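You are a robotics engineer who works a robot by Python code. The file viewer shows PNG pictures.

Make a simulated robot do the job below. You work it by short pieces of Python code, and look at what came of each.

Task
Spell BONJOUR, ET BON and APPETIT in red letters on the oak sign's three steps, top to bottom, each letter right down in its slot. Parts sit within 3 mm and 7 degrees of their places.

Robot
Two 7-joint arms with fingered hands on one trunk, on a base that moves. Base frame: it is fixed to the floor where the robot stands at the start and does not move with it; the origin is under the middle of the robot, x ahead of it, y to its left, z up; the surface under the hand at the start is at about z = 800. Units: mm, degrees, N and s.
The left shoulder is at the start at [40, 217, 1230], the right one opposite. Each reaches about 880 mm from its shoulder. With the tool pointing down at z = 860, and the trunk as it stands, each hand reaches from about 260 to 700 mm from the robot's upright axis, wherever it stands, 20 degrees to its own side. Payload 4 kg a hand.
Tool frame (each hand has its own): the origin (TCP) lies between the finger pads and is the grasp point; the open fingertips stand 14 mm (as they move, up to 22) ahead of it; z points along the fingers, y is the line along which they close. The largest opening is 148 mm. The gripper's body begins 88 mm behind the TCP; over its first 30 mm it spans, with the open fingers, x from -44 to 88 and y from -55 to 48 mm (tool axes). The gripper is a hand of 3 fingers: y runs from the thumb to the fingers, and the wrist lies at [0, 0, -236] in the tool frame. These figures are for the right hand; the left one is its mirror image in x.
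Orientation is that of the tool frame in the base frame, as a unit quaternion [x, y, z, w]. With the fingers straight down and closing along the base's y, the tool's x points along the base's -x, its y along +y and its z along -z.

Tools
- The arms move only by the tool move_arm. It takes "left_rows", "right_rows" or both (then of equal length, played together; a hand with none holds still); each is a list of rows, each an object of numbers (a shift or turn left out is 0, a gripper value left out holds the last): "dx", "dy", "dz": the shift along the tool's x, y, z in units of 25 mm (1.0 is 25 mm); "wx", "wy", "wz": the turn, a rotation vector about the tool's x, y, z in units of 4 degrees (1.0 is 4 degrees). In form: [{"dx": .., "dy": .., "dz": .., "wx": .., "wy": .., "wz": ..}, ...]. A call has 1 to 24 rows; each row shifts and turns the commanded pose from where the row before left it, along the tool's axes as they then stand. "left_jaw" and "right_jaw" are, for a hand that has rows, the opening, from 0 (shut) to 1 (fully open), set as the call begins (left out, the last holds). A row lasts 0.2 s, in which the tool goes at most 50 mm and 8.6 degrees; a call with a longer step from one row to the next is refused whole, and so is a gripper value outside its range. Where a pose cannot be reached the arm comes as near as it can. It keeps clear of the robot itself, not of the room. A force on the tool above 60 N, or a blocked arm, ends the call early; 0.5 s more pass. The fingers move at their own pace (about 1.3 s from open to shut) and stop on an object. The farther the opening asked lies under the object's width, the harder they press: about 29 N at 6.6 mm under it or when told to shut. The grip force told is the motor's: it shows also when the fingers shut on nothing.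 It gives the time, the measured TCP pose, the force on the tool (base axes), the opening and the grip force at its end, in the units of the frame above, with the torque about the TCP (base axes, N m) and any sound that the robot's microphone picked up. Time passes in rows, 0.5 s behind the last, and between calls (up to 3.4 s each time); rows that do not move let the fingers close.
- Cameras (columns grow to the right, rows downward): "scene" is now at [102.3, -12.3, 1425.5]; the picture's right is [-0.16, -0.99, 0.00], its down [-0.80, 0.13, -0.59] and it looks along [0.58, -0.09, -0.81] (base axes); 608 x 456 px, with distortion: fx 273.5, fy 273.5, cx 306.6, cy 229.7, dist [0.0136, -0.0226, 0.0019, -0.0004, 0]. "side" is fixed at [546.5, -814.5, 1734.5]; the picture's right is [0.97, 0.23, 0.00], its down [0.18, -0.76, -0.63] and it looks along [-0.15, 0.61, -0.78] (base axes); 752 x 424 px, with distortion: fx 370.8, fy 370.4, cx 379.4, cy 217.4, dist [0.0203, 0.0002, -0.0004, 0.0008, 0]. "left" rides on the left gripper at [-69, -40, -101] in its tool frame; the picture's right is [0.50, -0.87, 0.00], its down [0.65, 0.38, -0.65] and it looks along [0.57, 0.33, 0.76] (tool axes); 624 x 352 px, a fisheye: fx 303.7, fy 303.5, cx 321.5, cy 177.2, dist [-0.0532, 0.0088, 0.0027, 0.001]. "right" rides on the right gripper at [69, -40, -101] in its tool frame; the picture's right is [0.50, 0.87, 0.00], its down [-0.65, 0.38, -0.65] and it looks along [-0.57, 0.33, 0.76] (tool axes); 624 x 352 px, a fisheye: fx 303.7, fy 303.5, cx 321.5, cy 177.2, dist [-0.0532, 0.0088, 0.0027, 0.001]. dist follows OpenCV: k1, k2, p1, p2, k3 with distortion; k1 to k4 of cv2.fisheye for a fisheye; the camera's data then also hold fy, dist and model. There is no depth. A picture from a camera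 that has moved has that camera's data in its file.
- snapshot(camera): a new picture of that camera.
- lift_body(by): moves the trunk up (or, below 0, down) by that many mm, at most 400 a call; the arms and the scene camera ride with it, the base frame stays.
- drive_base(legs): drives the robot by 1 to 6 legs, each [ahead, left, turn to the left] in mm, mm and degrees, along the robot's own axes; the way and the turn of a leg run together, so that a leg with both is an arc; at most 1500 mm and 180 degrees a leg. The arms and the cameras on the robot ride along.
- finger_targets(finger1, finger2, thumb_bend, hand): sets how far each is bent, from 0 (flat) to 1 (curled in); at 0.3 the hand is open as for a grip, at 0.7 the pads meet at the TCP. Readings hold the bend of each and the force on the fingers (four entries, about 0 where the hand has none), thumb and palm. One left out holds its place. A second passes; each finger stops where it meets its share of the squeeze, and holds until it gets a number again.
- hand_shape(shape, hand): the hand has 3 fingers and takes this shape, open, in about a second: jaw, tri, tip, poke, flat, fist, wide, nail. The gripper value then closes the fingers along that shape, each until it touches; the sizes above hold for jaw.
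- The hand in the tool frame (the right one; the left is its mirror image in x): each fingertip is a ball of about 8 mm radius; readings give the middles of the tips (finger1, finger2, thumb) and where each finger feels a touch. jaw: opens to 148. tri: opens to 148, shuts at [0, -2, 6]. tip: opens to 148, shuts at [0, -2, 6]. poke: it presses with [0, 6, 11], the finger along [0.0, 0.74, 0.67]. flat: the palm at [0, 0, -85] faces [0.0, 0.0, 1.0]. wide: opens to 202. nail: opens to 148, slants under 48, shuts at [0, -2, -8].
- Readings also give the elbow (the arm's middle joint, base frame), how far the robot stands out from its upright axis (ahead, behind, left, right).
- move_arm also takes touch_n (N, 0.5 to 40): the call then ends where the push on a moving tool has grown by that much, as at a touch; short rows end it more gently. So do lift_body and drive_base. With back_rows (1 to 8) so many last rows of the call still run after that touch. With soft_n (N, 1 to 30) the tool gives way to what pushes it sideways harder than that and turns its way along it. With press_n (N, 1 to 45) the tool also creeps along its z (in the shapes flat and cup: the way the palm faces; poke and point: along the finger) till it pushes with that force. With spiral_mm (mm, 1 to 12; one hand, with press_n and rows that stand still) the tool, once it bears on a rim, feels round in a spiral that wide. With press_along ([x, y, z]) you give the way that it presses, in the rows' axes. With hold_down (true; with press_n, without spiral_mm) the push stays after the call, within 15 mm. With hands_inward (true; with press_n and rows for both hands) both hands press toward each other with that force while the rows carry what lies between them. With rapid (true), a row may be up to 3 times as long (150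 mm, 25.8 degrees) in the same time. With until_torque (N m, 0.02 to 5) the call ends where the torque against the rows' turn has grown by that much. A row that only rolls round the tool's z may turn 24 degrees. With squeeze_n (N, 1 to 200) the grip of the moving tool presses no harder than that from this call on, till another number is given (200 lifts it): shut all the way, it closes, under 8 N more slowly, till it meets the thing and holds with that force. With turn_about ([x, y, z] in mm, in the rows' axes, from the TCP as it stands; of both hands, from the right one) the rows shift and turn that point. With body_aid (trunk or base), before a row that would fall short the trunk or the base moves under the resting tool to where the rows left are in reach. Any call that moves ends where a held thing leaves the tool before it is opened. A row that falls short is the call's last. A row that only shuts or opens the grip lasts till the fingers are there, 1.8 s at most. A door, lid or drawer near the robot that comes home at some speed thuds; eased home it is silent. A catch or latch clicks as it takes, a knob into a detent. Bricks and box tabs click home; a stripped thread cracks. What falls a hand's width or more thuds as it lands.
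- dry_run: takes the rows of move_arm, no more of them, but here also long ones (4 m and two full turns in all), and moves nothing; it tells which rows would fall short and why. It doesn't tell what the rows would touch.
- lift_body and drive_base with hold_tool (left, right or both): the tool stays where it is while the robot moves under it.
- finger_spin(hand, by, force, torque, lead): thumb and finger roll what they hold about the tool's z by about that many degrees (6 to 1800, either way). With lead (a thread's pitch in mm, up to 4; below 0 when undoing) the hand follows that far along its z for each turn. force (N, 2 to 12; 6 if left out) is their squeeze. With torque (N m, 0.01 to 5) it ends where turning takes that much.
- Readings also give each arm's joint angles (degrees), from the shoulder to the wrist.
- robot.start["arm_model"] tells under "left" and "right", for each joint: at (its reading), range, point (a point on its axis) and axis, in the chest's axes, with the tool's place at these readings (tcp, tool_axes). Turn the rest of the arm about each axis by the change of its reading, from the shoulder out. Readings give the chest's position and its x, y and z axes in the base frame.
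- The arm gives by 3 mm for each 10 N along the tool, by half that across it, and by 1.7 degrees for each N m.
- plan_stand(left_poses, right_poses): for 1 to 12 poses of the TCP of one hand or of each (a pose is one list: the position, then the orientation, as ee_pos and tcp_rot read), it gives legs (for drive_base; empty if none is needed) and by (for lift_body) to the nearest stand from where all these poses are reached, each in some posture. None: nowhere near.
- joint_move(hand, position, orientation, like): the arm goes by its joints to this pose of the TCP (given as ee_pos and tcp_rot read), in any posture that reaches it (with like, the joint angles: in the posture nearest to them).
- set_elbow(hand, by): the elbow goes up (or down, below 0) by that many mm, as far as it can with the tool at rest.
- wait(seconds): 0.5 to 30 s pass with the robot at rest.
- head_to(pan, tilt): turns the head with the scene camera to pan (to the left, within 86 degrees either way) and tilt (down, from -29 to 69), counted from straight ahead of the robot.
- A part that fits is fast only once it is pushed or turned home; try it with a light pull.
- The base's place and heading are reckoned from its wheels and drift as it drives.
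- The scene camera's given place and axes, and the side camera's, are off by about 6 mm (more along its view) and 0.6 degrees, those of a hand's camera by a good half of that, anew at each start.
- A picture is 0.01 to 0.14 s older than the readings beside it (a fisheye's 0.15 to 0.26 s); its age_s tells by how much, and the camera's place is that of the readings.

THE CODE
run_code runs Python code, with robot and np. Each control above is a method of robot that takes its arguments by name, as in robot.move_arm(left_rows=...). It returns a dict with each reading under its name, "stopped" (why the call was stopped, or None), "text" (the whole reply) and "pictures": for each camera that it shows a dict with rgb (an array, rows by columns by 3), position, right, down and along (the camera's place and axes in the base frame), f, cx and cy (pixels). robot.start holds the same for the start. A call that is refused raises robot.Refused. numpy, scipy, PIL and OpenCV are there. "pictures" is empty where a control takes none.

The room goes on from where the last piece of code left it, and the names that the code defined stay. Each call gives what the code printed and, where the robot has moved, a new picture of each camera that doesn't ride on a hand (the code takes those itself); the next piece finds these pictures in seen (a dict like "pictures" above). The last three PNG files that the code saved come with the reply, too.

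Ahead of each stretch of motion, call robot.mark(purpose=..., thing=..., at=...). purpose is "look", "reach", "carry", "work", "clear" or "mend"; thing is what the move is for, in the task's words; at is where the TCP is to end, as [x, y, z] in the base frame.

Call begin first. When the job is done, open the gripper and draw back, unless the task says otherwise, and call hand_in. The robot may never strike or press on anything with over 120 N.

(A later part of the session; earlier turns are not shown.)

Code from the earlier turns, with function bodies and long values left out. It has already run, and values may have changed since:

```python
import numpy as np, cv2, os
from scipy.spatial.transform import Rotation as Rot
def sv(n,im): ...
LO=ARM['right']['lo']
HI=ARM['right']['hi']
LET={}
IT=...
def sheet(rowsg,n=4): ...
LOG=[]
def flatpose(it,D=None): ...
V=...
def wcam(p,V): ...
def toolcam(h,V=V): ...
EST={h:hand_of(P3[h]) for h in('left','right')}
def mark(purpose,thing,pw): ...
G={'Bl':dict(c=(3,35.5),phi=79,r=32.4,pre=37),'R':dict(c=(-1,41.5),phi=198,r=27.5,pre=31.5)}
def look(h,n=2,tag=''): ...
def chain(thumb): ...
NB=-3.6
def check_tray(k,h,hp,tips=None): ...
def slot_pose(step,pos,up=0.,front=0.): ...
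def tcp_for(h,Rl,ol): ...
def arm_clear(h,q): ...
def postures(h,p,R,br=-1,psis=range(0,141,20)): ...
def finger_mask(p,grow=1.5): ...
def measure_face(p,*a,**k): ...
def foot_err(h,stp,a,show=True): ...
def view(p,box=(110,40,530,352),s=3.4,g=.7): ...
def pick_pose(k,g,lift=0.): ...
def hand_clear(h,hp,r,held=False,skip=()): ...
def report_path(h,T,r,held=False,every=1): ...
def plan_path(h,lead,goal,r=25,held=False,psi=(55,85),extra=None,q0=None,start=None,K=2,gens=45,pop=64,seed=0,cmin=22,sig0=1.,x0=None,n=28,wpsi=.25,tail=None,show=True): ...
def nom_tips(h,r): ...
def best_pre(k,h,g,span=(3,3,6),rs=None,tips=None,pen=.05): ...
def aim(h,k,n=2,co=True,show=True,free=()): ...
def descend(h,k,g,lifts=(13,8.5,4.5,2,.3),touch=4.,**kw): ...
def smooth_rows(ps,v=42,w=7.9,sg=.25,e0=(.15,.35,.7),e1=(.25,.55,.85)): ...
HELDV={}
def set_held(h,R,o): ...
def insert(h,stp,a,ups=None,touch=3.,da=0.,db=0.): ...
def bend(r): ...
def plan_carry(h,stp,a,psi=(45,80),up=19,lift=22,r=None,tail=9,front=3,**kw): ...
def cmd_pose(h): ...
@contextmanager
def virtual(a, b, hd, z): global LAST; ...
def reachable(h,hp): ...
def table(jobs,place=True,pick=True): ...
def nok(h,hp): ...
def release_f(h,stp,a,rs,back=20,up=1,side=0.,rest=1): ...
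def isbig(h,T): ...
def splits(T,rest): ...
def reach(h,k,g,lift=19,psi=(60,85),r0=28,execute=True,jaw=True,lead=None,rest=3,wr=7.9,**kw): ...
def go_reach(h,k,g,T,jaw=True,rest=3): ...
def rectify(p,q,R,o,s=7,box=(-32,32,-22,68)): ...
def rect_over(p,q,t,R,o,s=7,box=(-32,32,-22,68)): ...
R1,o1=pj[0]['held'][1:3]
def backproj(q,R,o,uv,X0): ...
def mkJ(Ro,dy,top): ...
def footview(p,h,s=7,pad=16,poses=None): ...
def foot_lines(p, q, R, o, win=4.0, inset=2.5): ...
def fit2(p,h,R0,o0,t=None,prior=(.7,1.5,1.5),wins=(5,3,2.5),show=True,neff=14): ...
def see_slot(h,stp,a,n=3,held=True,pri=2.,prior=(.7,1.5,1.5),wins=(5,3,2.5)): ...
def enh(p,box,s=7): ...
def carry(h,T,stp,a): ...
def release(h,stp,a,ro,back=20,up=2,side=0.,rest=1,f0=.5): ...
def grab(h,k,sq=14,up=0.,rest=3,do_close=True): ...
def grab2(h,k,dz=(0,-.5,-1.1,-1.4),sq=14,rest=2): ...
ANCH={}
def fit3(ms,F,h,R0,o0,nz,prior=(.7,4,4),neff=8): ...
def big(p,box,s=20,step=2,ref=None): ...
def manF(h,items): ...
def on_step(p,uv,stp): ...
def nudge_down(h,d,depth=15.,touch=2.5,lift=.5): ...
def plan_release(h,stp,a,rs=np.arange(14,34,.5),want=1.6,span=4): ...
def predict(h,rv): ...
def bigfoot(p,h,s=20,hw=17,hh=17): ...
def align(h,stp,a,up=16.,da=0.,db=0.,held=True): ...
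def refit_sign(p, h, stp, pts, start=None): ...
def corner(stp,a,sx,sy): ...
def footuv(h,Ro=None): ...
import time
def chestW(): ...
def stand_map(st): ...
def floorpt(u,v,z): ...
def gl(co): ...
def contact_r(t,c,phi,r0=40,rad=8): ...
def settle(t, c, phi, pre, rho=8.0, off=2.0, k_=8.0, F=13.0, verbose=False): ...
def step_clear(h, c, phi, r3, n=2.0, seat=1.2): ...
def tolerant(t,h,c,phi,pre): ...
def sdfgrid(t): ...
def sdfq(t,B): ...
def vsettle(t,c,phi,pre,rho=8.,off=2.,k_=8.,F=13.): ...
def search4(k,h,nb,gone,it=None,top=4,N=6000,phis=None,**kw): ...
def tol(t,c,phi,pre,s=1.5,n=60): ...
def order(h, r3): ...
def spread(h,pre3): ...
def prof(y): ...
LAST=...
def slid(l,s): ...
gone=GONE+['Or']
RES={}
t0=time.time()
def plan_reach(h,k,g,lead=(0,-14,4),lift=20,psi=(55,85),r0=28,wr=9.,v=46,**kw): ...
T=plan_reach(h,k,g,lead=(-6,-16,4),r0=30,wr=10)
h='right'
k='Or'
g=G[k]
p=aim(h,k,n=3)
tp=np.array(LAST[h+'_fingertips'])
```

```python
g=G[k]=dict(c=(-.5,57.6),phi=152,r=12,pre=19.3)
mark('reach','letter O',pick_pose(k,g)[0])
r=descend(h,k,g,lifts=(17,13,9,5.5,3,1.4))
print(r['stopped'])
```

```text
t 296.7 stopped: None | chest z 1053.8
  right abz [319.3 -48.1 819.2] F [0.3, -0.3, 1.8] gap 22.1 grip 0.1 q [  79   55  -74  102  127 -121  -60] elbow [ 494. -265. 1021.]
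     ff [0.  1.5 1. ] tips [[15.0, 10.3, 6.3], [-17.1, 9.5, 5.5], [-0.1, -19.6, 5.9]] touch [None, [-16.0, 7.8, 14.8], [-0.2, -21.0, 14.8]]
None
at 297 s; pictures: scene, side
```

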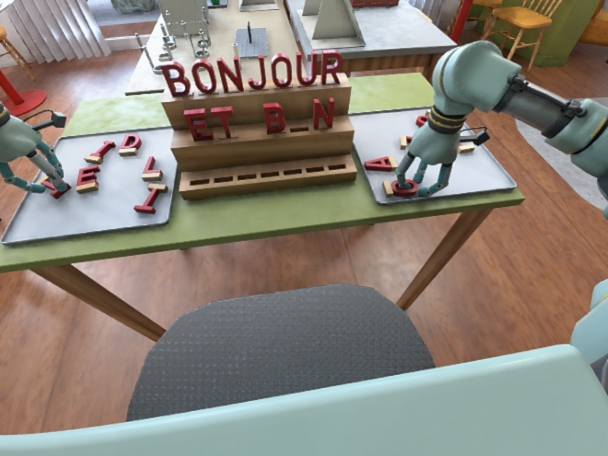

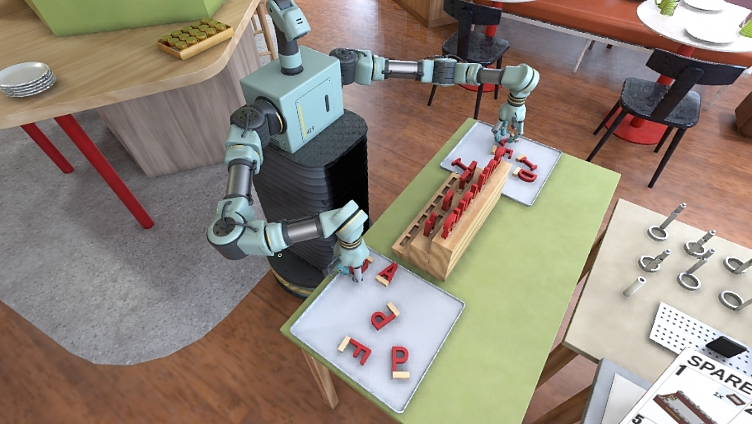

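```python
p=grab2(h,k,dz=(.2,-.2,-.8,-1.2),sq=9,rest=2)
T=plan_carry(h,1,1.5,psi=(65,90),up=20,gens=80,cmin=24,wr=8.4)
```

```text
t 298.0 stopped: None | chest z 1053.8
  right abz [316.8 -48.4 817.9] F [0.64, 0.67, 3.57] gap 11.2 grip 9.1 q [  79   55  -74  102  127 -121  -60] elbow [ 493. -267. 1021.]
     ff [ 6.1 12.8  7. ] tips [[10.6, 4.7, 5.0], [-10.6, 7.2, 6.0], [-0.5, -12.1, 4.8]] touch [[5.2, 4.7, 4.5], [-8.5, 3.5, 8.6], [-4.0, -8.8, 5.8]]
 grab Or [(None, 66), ('P2', 103)] hand off plan [-1.6  0.9  1.5]
   shift in closing [ 1.  -1.1  0. ] [ 0.   0.  -0.3]
 fit2 red 57 pts 0.19 px bias 0.3/0.0 foot [('bot', 0.2), ('bot', -0.3), ('top', 0.2), ('top', -0.4), ('L', 0.0), ('R', 0.2)] moved [ 0.2 -0.  -0.3] [-0.1 -0.1 -0.4]
   TCP in letter [-2.  58.8  2.5] tips in letter [[7.1, 66.0, -2.6], [-0.5, 46.1, -3.5], [-12.9, 63.9, -2.3]] bend [0.68, 0.67, 0.67]
cost 21.6 {'rows': 15.1, 'len': 4.6, 'joints': 1.8, 'bend': 0.1} psi 90 extra 0 q [  82   27  -94  125   31 -121 -108] x [-20 -19  82 -14  -2 -14   9  30  -6  -2   0  -3  -4 -17  -1   3  -2   4]
0 [317 -49 823] z [-0. -0. -1.] [  80   55  -74  102  128 -122  -60] psi 81 arm (170, 57) hand (4.0, 'table') err 0
3 [288 -35 863] z [ 0.08  0.15 -0.99] [  85   51  -75  109  125 -126  -59] psi 80 arm (169, 96) hand (32.5, 'sign') err 0
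6 [226  -7 902] z [ 0.17  0.41 -0.89] [  88   43  -75  117  116 -132  -60] psi 80 arm (158, 93) hand (40.2, 'sign') err 0
9 [184   3 928] z [ 0.17  0.66 -0.73] [  87   38  -75  127  103 -137  -66] psi 80 arm (147, 110) hand (44.3, 'sign') err 1
12 [134  12 956] z [ 0.09  0.86 -0.5 ] [  83   33  -76  134   86 -142  -78] psi 79 arm (130, 122) hand (41.9, '@Nl') err 1
15 [ 86  35 979] z [ 0.    0.98 -0.21] [  81   29  -84  133   53 -131 -100] psi 83 arm (102, 109) hand (25.9, 'sign') err 1
18 [ 75  69 979] z [-0.    1.   -0.01] [  83   27  -96  124   32 -121 -107] psi 91 arm (103, 71) hand (10.7, 'sign') err 1
19 [ 75  71 974] z [-0.  1. -0.] [  83   27  -97  124   30 -120 -107] psi 92 arm (103, 67) hand (6.4, 'sign') err 1
min clearance (6.4, 'sign') rows 20 min margin [82. 50. 50.  9. 34. 22. 65.] max step 13.0
at 298 s; pictures: scene, side, b.png
```

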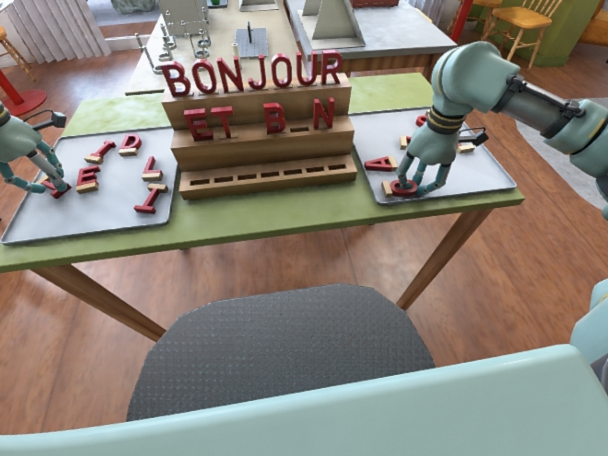

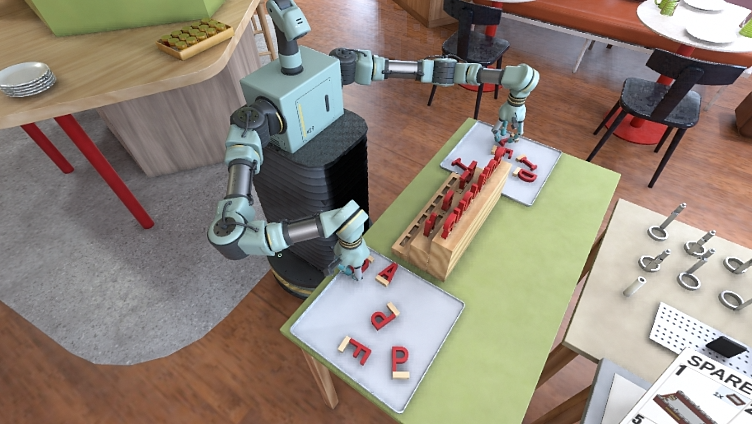

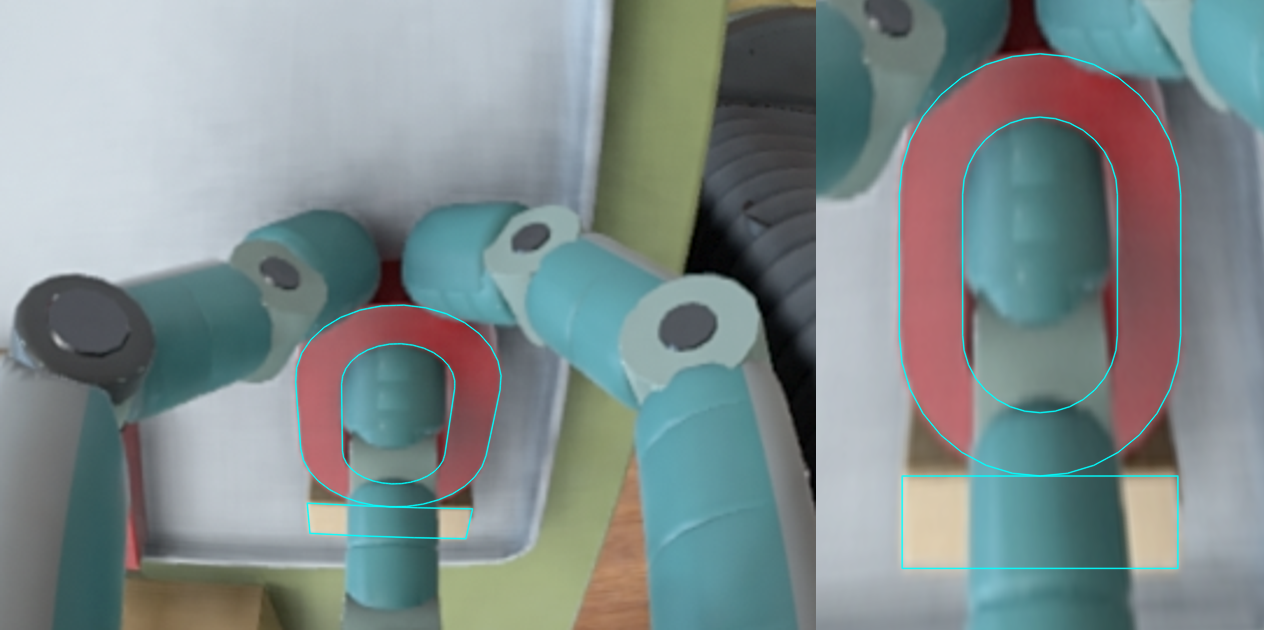

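```python
p=carry(h,T,1,1.5); sv('c.png',bigfoot(p,h,22))
```

```text
t 303.5 stopped: None | chest z 1054.7
  right abz [ 75.   73.6 974. ] F [-0.05, 0.08, -0.1] gap 12.8 grip 8.5 q [  82   27  -96  124   30 -120 -107] elbow [ 352. -160. 1005.]
     ff [ 5.6 10.7  5.8] tips [[10.1, 6.5, 4.5], [-11.4, 7.1, 6.4], [0.3, -10.7, 3.9]] touch [[3.6, 7.0, 4.4], [-8.3, 4.9, 4.6], [-3.0, -6.3, 5.3]]
 fit2 red 61 pts 0.23 px bias 0.3/-0.1 foot [('bot', -0.0), ('bot', 0.1), ('top', 0.3), ('top', -0.1), ('L', -0.2)] moved [ 3.6  1.8 -5.7] [-5.  -1.5 -3.5]
 sign 82 pts 0.11 px pic [ 0.4  1.5 -0.8  0.   0.   0. ] sd [0.4 0.5 0.4] off plan [ 0.3  0.  -1. ]
    foot bottom vs slot mouth (a,b,z) [-6.4  4.1  4.8] tilt about a,b,z [3.4 5.8 1.9]
at 304 s; pictures: scene, side, b.png, a.png, c.png
```

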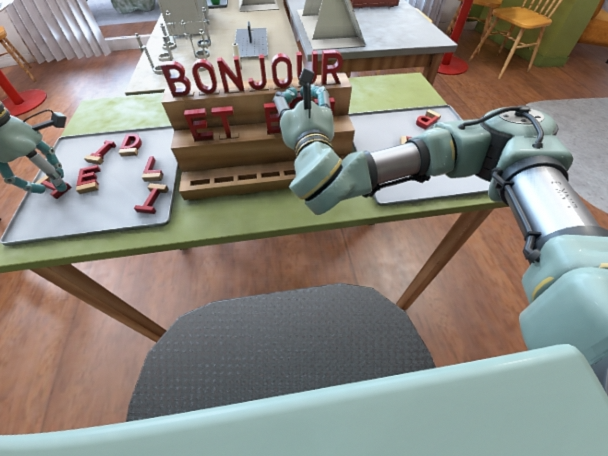

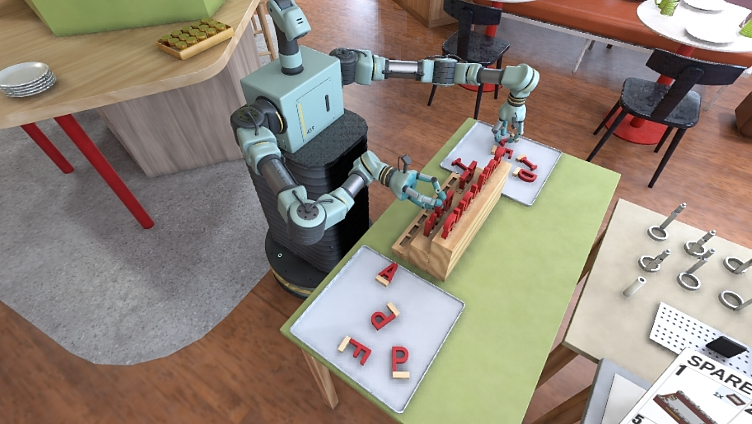

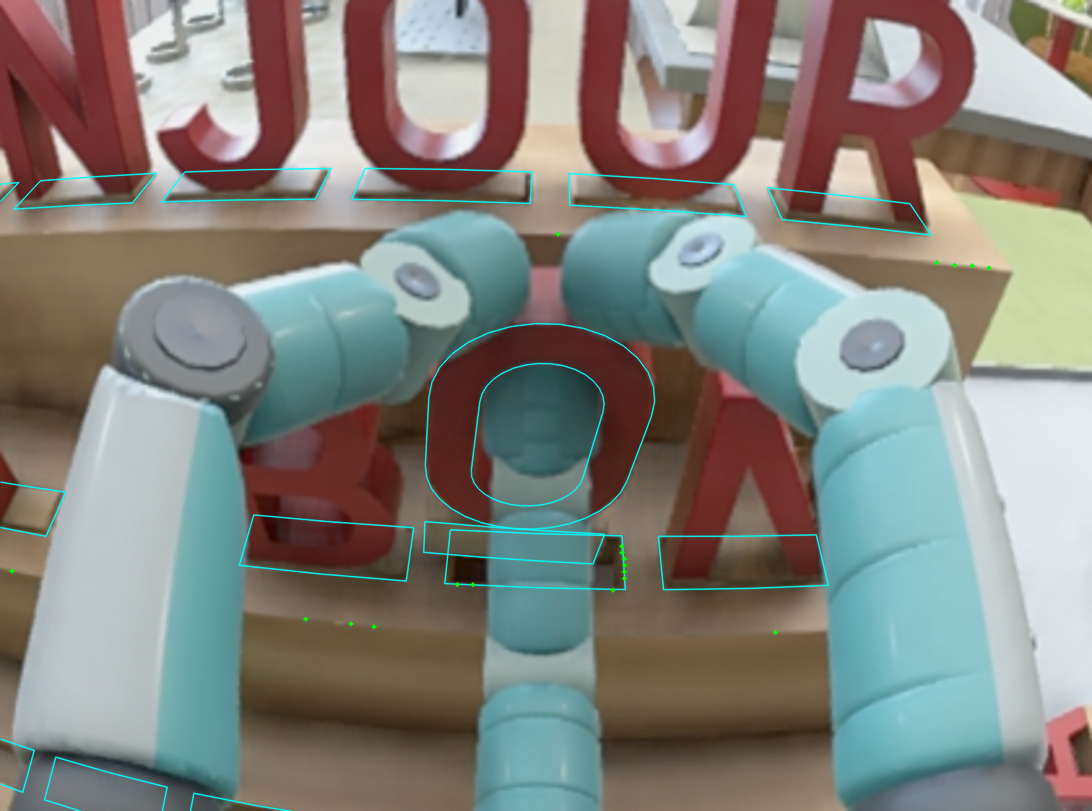

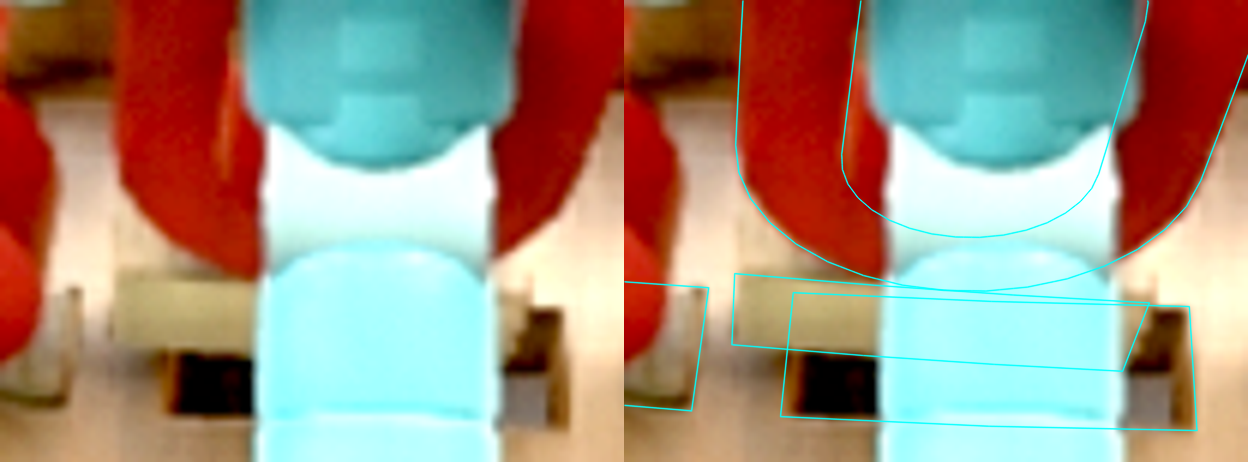

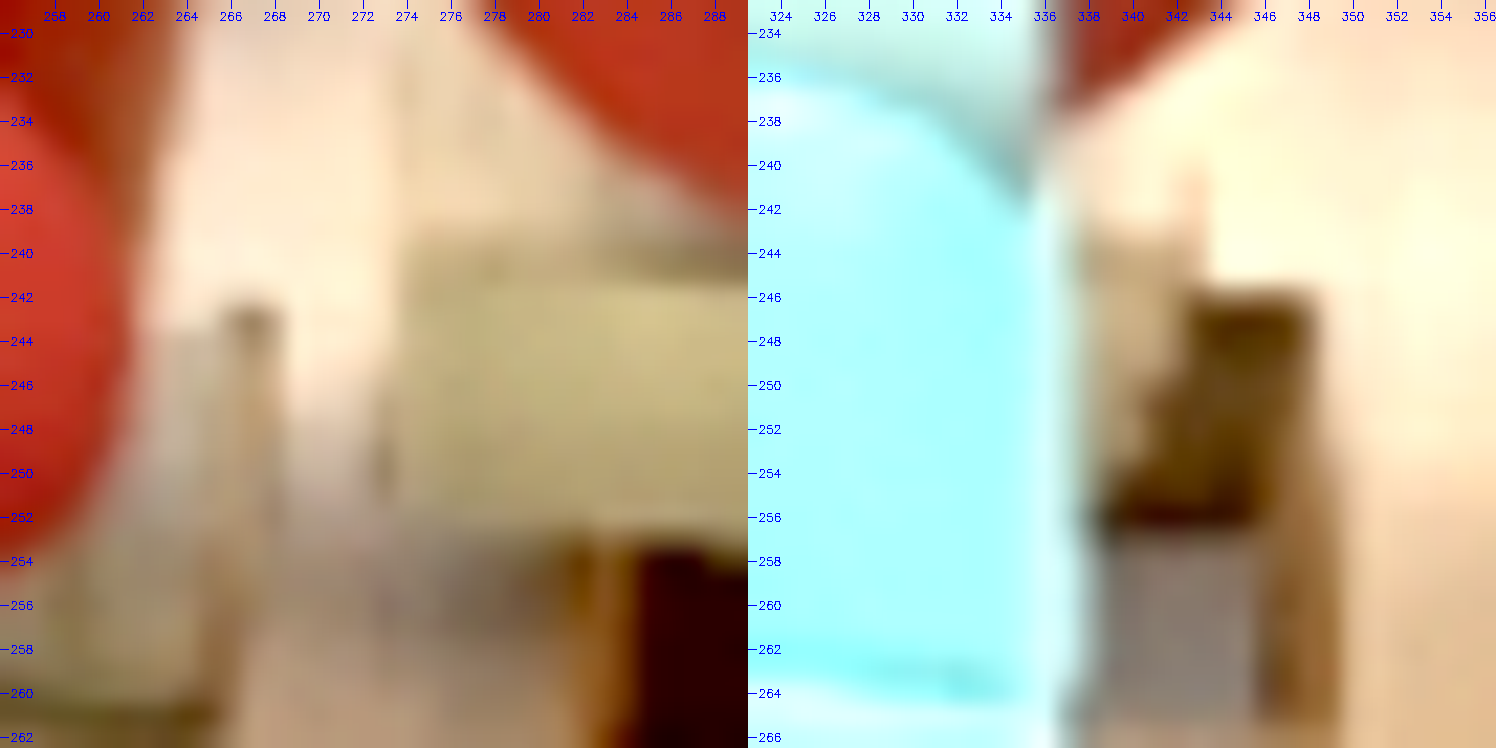

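```python
p=see_slot(h,1,1.5,n=8,prior=(.5,4,4),wins=(4,3,2.5)); print(footuv(h))
predict(h,[0,0,-.7])
p=align(h,1,1.5,up=16.5); print(footuv(h))
```

```text
fit2 red 60 pts 0.53 px bias 0.5/0.2 foot [('bot', 0.3), ('bot', -0.2), ('top', 0.7), ('top', -0.5), ('L', -0.4)] moved [0.9 3.7 0.1] [ 0.2  0.4 -0.6]
 sign 82 pts 0.12 px pic [ 0.4  1.5 -0.8  0.   0.   0. ] sd [0.4 0.5 0.4] off plan [ 0.  0. -0.]
    foot bottom vs slot mouth (a,b,z) [-6.6  4.9  5.4] tilt about a,b,z [4.5 5.7 5.5]
[[273.4, 240.8], [342.4, 241.9], [337.9, 253.1]]
t 304.8 stopped: None | chest z 1054.7
  right abz [ 71.6  73.3 974. ] F [0.0, 0.26, -0.21] gap 12.0 grip 8.9 q [  80   23  -91  122   42 -132 -110] elbow [ 329. -154.  996.]
     ff [ 5.6 10.6  5.6] tips [[10.1, 6.5, 4.5], [-11.4, 7.1, 6.4], [0.2, -10.4, 5.1]] touch [[4.3, 6.5, 5.2], [-7.8, 5.0, 4.8], [-2.8, -7.3, 5.1]]
 fit2 red 61 pts 0.22 px bias 0.3/-0.0 foot [('bot', 0.1), ('bot', -0.1), ('top', -0.3), ('top', 0.1), ('L', 0.2)] moved [-1.6 -5.1  1.5] [0.6 0.3 1.3]
 sign 88 pts 0.1 px pic [ 1.6  1.3 -0.4  0.1  0.1  0.1] sd [0.3 0.3 0.3] off plan [ 0.4 -0.5  0.9]
    foot bottom vs slot mouth (a,b,z) [ 2.2 -1.9  4.3] tilt about a,b,z [-1.3 -1.6 -5.4]
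[[273.4, 240.2], [342.9, 245.9], [338.7, 257.6]]
at 305 s; pictures: scene, side, a.png, b.png
```

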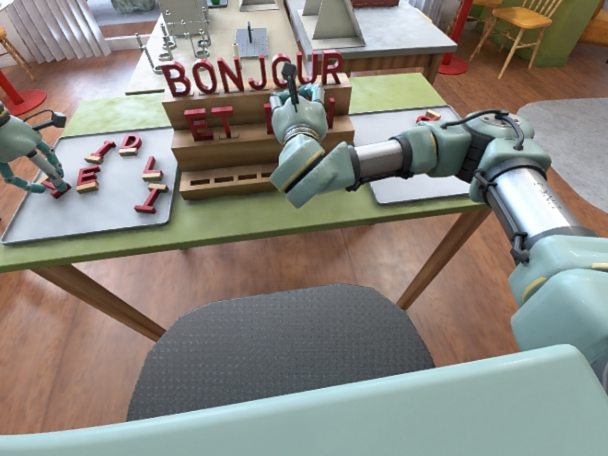

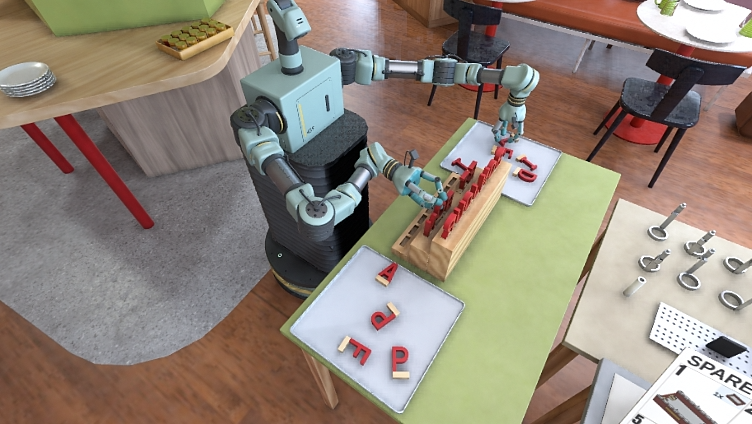

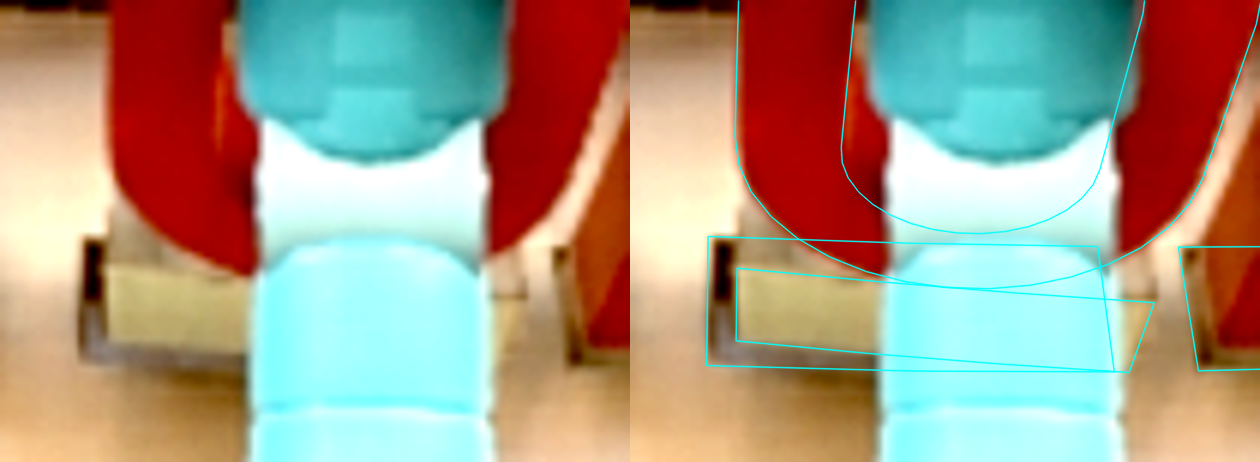

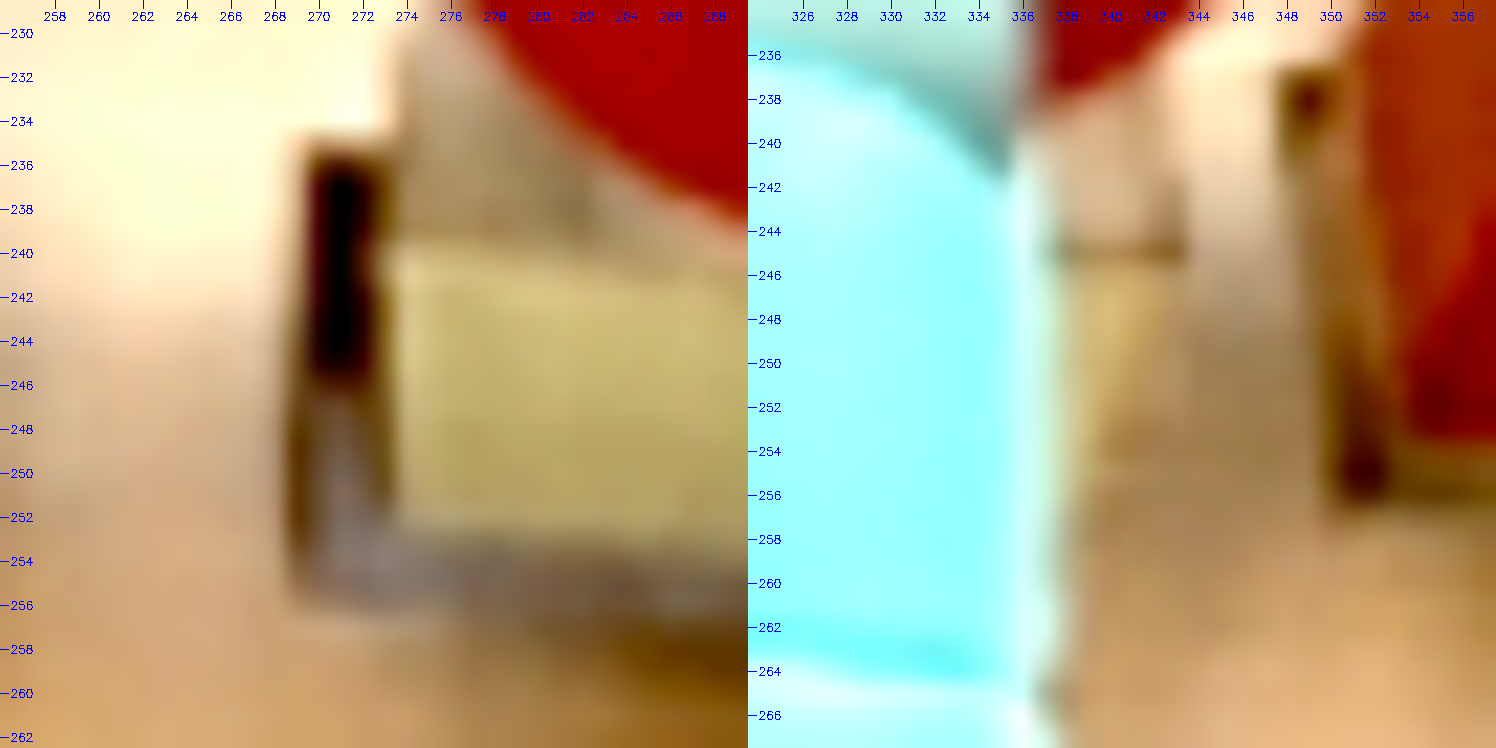

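```python
R0_,o0_=HELDV[h]
F=manF(h,[('top',(276,239.8)),('top',(287,240.9)),('top',(339,245.0)),('top',(342.5,245.3)),('bot',(276,252.8)),('bot',(287,253.8)),('L',(273.4,243)),('L',(273.4,250)),('R',(342.7,247)),('R',(340.4,253))])
m_=measure_face(p,toolcam(h),'O',R0_,o0_,2.5)
for pr in((.5,4,3),(.5,4,1.)):
    R1,o1=fit3([m_],F,h,R0_,o0_,ANCH[h],prior=pr); set_held(h,R1,o1); foot_err(h,1,1.5); print(footuv(h))
g0=[x for x in LOG if x.get('tag')=='grab Or'][-1]['held']; print('vs grab',np.degrees(Rot.from_matrix(g0[1].T@R1).as_rotvec()).round(1),'tips',((np.array(LAST[h+'_fingertips'])-o1)@R1).round(1).tolist())
p['held']=('Or',R1,o1); sv('a.png',footview(p,h,6)); sv('b.png',rect_over(dict(p,rgb=enh(p,(265,170,365,260))),toolcam(h),'O',R1,o1,8))
```

```text
Traceback (most recent call last):
  File "code247", line 5, in <module>
    R1,o1=fit3([m_],F,h,R0_,o0_,ANCH[h],prior=pr); set_held(h,R1,o1); foot_err(h,1,1.5); print(footuv(h))
          ~~~~^^^^^^^^^^^^^^^^^^^^^^^^^^^^^^^^^^^
  File "code143", line 5, in fit3
    q=toolcam(h); Xl=np.vstack([let_xyz(m['sm'],m['lev'],DIM)[m['sm'][:,4]==0] for m in ms]); uv=np.vstack([m['uv'][m['sm'][:,4]==0] for m in ms]); nv=np.vstack([m['nv'][m['sm'][:,4]==0] for m in ms])
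                                        ~^^^^^^
TypeError: 'NoneType' object is not subscriptable
at 305 s; pictures: none, as the robot has not moved
```

```python
p['occ']=finger_mask(p); m_=measure_face(p,toolcam(h),'O',R0_,o0_,2.5)
for pr in((.5,4,3),(.5,4,1.)):
    R1,o1=fit3([m_],F,h,R0_,o0_,ANCH[h],prior=pr); set_held(h,R1,o1); foot_err(h,1,1.5); print(footuv(h))
g0=[x for x in LOG if x.get('tag')=='grab Or'][-1]['held']; print('vs grab',np.degrees(Rot.from_matrix(g0[1].T@R1).as_rotvec()).round(1),'tips',((np.array(LAST[h+'_fingertips'])-o1)@R1).round(1).tolist())
p['held']=('Or',R1,o1); sv('a.png',footview(p,h,6)); sv('b.png',rect_over(dict(p,rgb=enh(p,(265,170,365,260))),toolcam(h),'O',R1,o1,8))
```

```text
63 0.28 [-0.1  0.1  0.3  0.1  0.2  0.1  0.4  0.3] [('top', -0.2), ('top', -0.2), ('top', -0.0), ('top', 0.1), ('bot', -0.1), ('bot', -0.1), ('L', 0.1), ('L', 0.2), ('R', 0.0), ('R', 0.2)] TCP in letter [-2.3 60.2  2.5]
    foot bottom vs slot mouth (a,b,z) [ 2.3 -1.6  4.2] tilt about a,b,z [-1.2 -1.7 -5.2]
[[273.6, 240.1], [343.0, 245.5], [338.8, 257.1]]
63 0.28 [-0.1  0.1  0.3  0.1  0.2  0.2  0.4  0.3] [('top', -0.2), ('top', -0.2), ('top', -0.0), ('top', 0.1), ('bot', -0.1), ('bot', -0.1), ('L', 0.1), ('L', 0.2), ('R', 0.0), ('R', 0.2)] TCP in letter [-2.3 60.2  2.5]
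    foot bottom vs slot mouth (a,b,z) [ 2.3 -1.6  4.2] tilt about a,b,z [-1.2 -1.7 -5.2]
[[273.6, 240.1], [343.0, 245.5], [338.8, 257.1]]
vs grab [ 3.   0.5 -4.7] tips [[7.6, 66.7, -2.3], [-0.1, 46.6, -3.2], [-11.8, 64.1, -3.0]]
at 305 s; pictures: a.png, b.png
```

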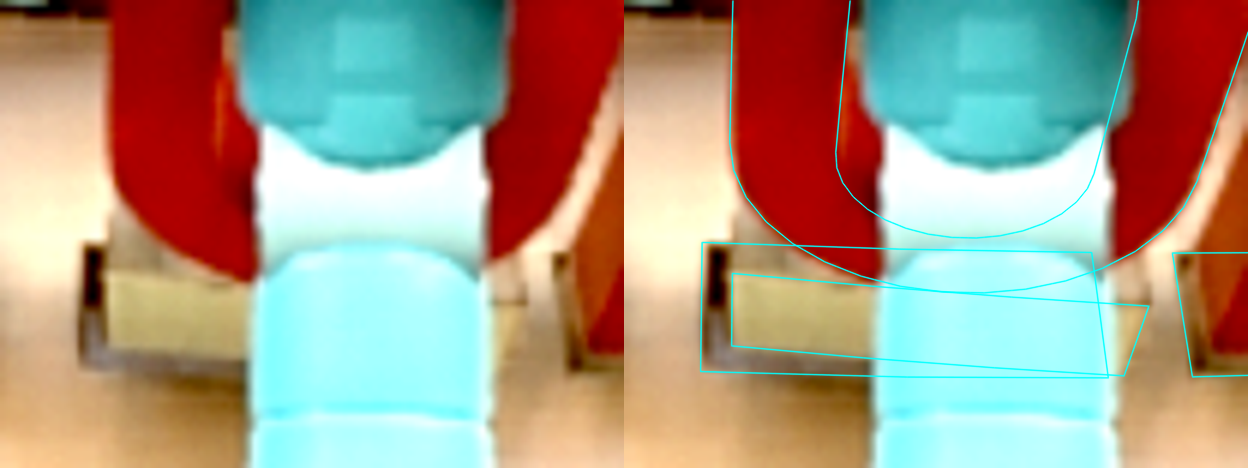

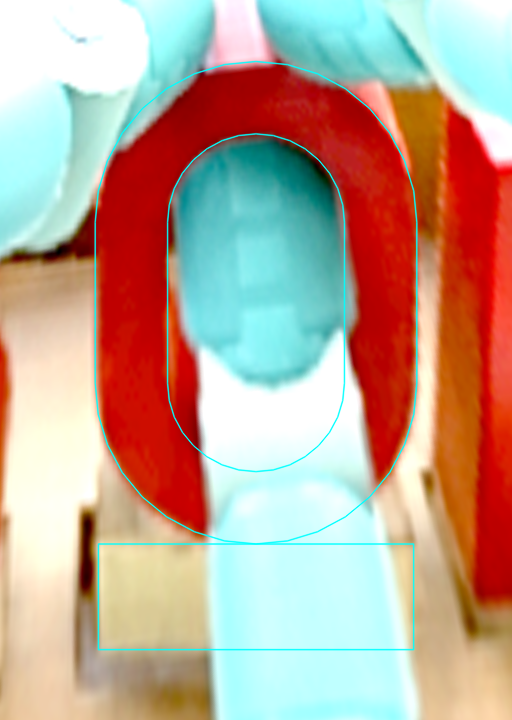

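```python
p=align(h,1,1.5,up=15.8,held=False); print(footuv(h))
```

```text
t 305.9 stopped: None | chest z 1054.7
  right abz [ 72.9  72.3 972.3] F [-0.09, 0.18, 0.06] gap 12.0 grip 8.9 q [  83   27  -96  124   35 -121 -112] elbow [ 351. -159. 1008.]
     ff [ 5.6 10.5  5.6] tips [[10.1, 6.5, 4.5], [-11.4, 7.1, 6.4], [0.2, -10.4, 5.1]] touch [[3.6, 6.9, 5.1], [-7.6, 4.6, 5.1], [-3.7, -6.8, 4.9]]
 sign 80 pts 0.1 px pic [ 0.9  0.7 -0.8  0.   0.   0.1] sd [0.6 0.4 0.4] off plan [-0.3 -0.5  0.4]
    foot bottom vs slot mouth (a,b,z) [-0.2 -0.4  3. ] tilt about a,b,z [ 0.1 -0.1  0.2]
[[273.6, 240.1], [343.0, 245.5], [338.8, 257.1]]
at 306 s; pictures: scene, side, a.png, b.png
```

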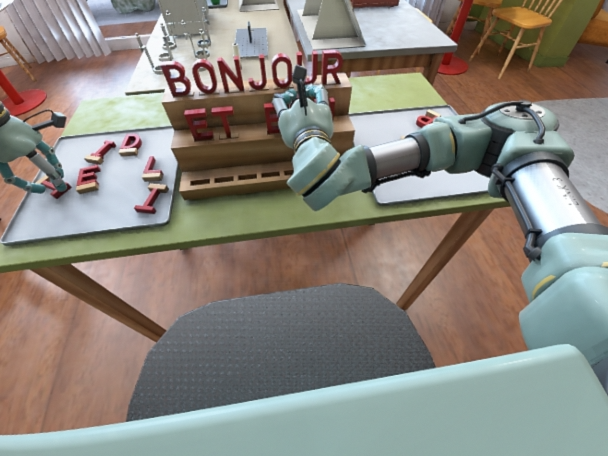

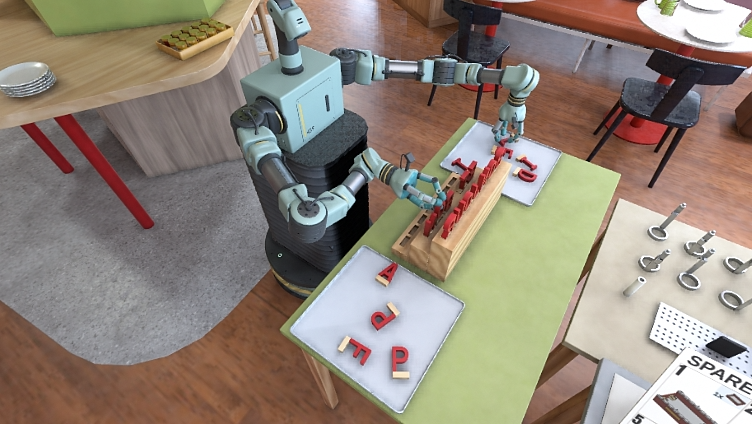

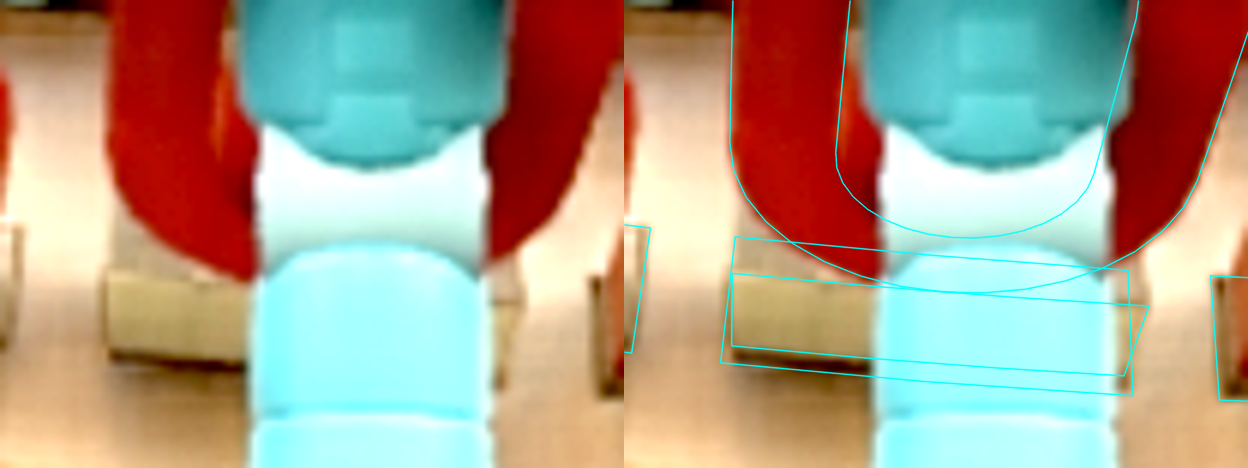

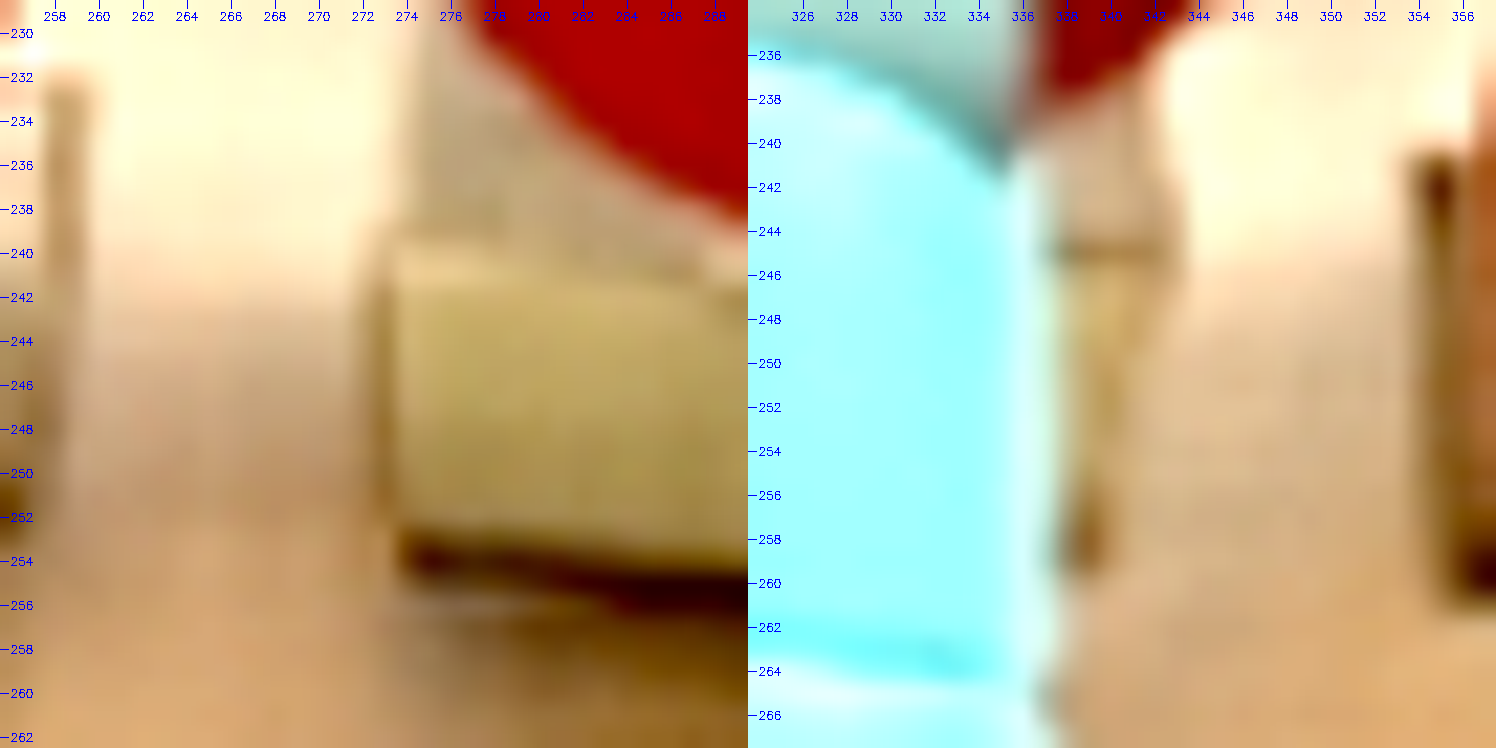

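```python
r=insert(h,1,1.5,touch=2,da=-.2)
p=look(h,3,'ins'); sv('a.png',big(p,(245,205,375,275),10,4,(250,200,370,275)))
```

```text
t 309.0 stopped: stopped in row 13 (right hand): the force on the tool changed by as much as was asked; the commanded pose now lies on the row's line, as far along as the tool got | chest z 1054.7
  right abz [ 73.3  73.5 957.6] F [0.5, -0.8, 1.8] gap 12.0 grip 9.1 q [  82   27  -97  123   32 -120 -111] elbow [ 351. -164.  996.]
     ff [5.6 9.9 6.8] tips [[10.1, 6.5, 4.5], [-12.5, 7.3, 5.2], [0.2, -10.4, 5.1]] touch [[3.8, 7.1, 4.7], [-8.3, 3.6, 4.6], [-3.1, -7.2, 4.7]]
!! right stopped in row 13 (right hand): the force on the tool changed by as much as was asked; the commanded pose now lies on the row's line, as far along as the tool got off by [-0.7   2.23  4.77]
   went down 14.7 -> foot bottom at -11.7
at 309 s; pictures: scene, side, a.png
```

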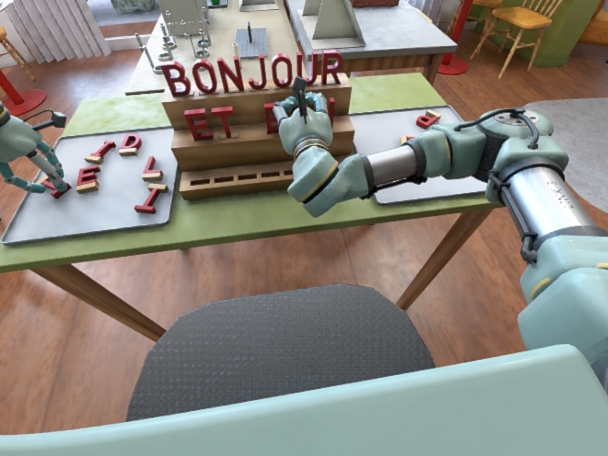

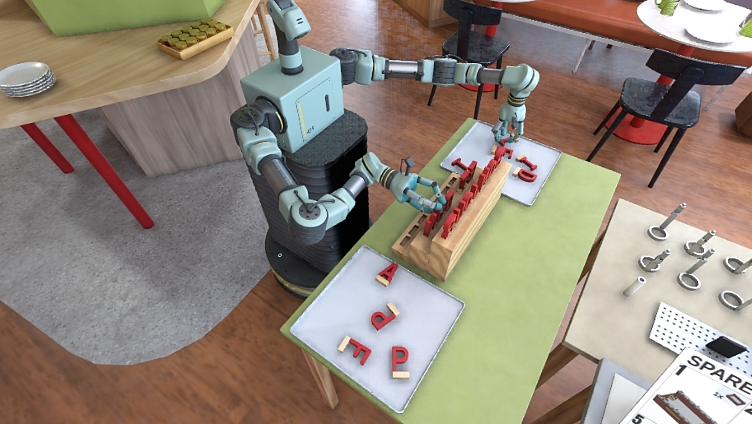

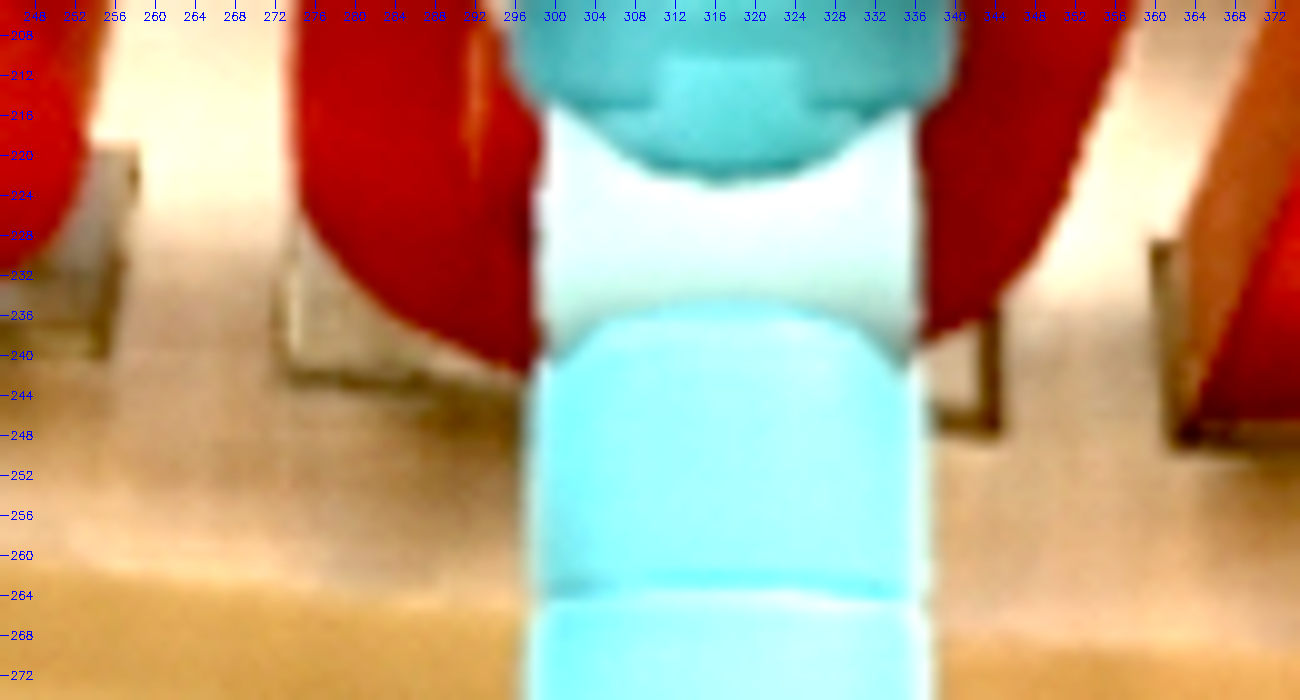

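```python
m_=cmd_pose(h); print(m_[0].round(1),tcp_for(h,*slot_pose(1,1.5,1.2))[0].round(1)); EST[h]=(m_[0]+[.3,-1.,-1.],m_[1])
rel=plan_release(h,1,1.5)
r=release(h,1,1.5,rel[0],back=22,up=rel[2],side=rel[1],rest=3)
p=look(h,3,'after Or'); sv('a.png',view(p,(20,0,604,352),1.9))
print(chain(False),chain(True),NB); print(LET['A'],np.round(LET['P'][0],1).tolist())
```

```text
[ 73.9  72.7 957.1] [ 74.2  71.3 957. ]
 release r 19.0 shift 0.0 0.0 own 1.6 step 15.3 nb 9.0
t 311.1 stopped: None | chest z 1054.7
  right abz [ 73.7  49.8 957.1] F [0.37, -0.2, -0.19] gap 21.7 grip 0.1 q [  79   26  -94  128   36 -128 -110] elbow [ 348. -162.  988.]
     ff [0.  0.  0.1] tips [[15.1, 9.8, 5.7], [-16.3, 8.2, 5.8], [-0.1, -18.6, 6.8]] touch None
(array([ 0.  ,  2.68,  5.35,  8.03, 11.38, 15.72, 17.78, 20.51, 23.93, 27.52]), array([ 0.  ,  2.97,  5.95,  8.92, 12.63, 17.46, 23.1 , 30.62, 40.02, 49.88]), array([ 8.2,  8.8,  9.3,  9.7, 10. , 10.3,  9.8,  9.5,  9.5, 11.5])) (array([ 0.  ,  1.69,  3.38,  5.07,  7.18,  9.93, 12.93, 16.93, 21.93, 27.18]), array([ 0.  ,  3.63,  7.25, 10.88, 15.41, 21.3 , 26.49, 33.42, 42.08, 51.18]), array([ 8.2,  8.8,  9.3,  9.7, 10. , 10.3,  9.8,  9.5,  9.5, 11.5])) -3.6
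[[(-20.3, 0), (-11, 0), (-8.3, 12), (8.3, 12), (11, 0), (20.3, 0), (7, 60), (-7, 60)], [(-6.3, 21), (0, 49), (6.3, 21)]] [[-20.0, 0.0], [-11.0, 0.0], [-11.0, 24.0], [2.0, 24.0], [5.5, 24.3], [8.9, 25.4], [12.0, 27.0], [14.7, 29.3], [17.0, 32.0], [18.6, 35.1], [19.7, 38.5], [20.0, 42.0], [19.7, 45.5], [18.6, 48.9], [17.0, 52.0], [14.7, 54.7], [12.0, 57.0], [8.9, 58.6], [5.5, 59.7], [2.0, 60.0], [-20.0, 60.0]]
at 311 s; pictures: scene, side, a.png
```

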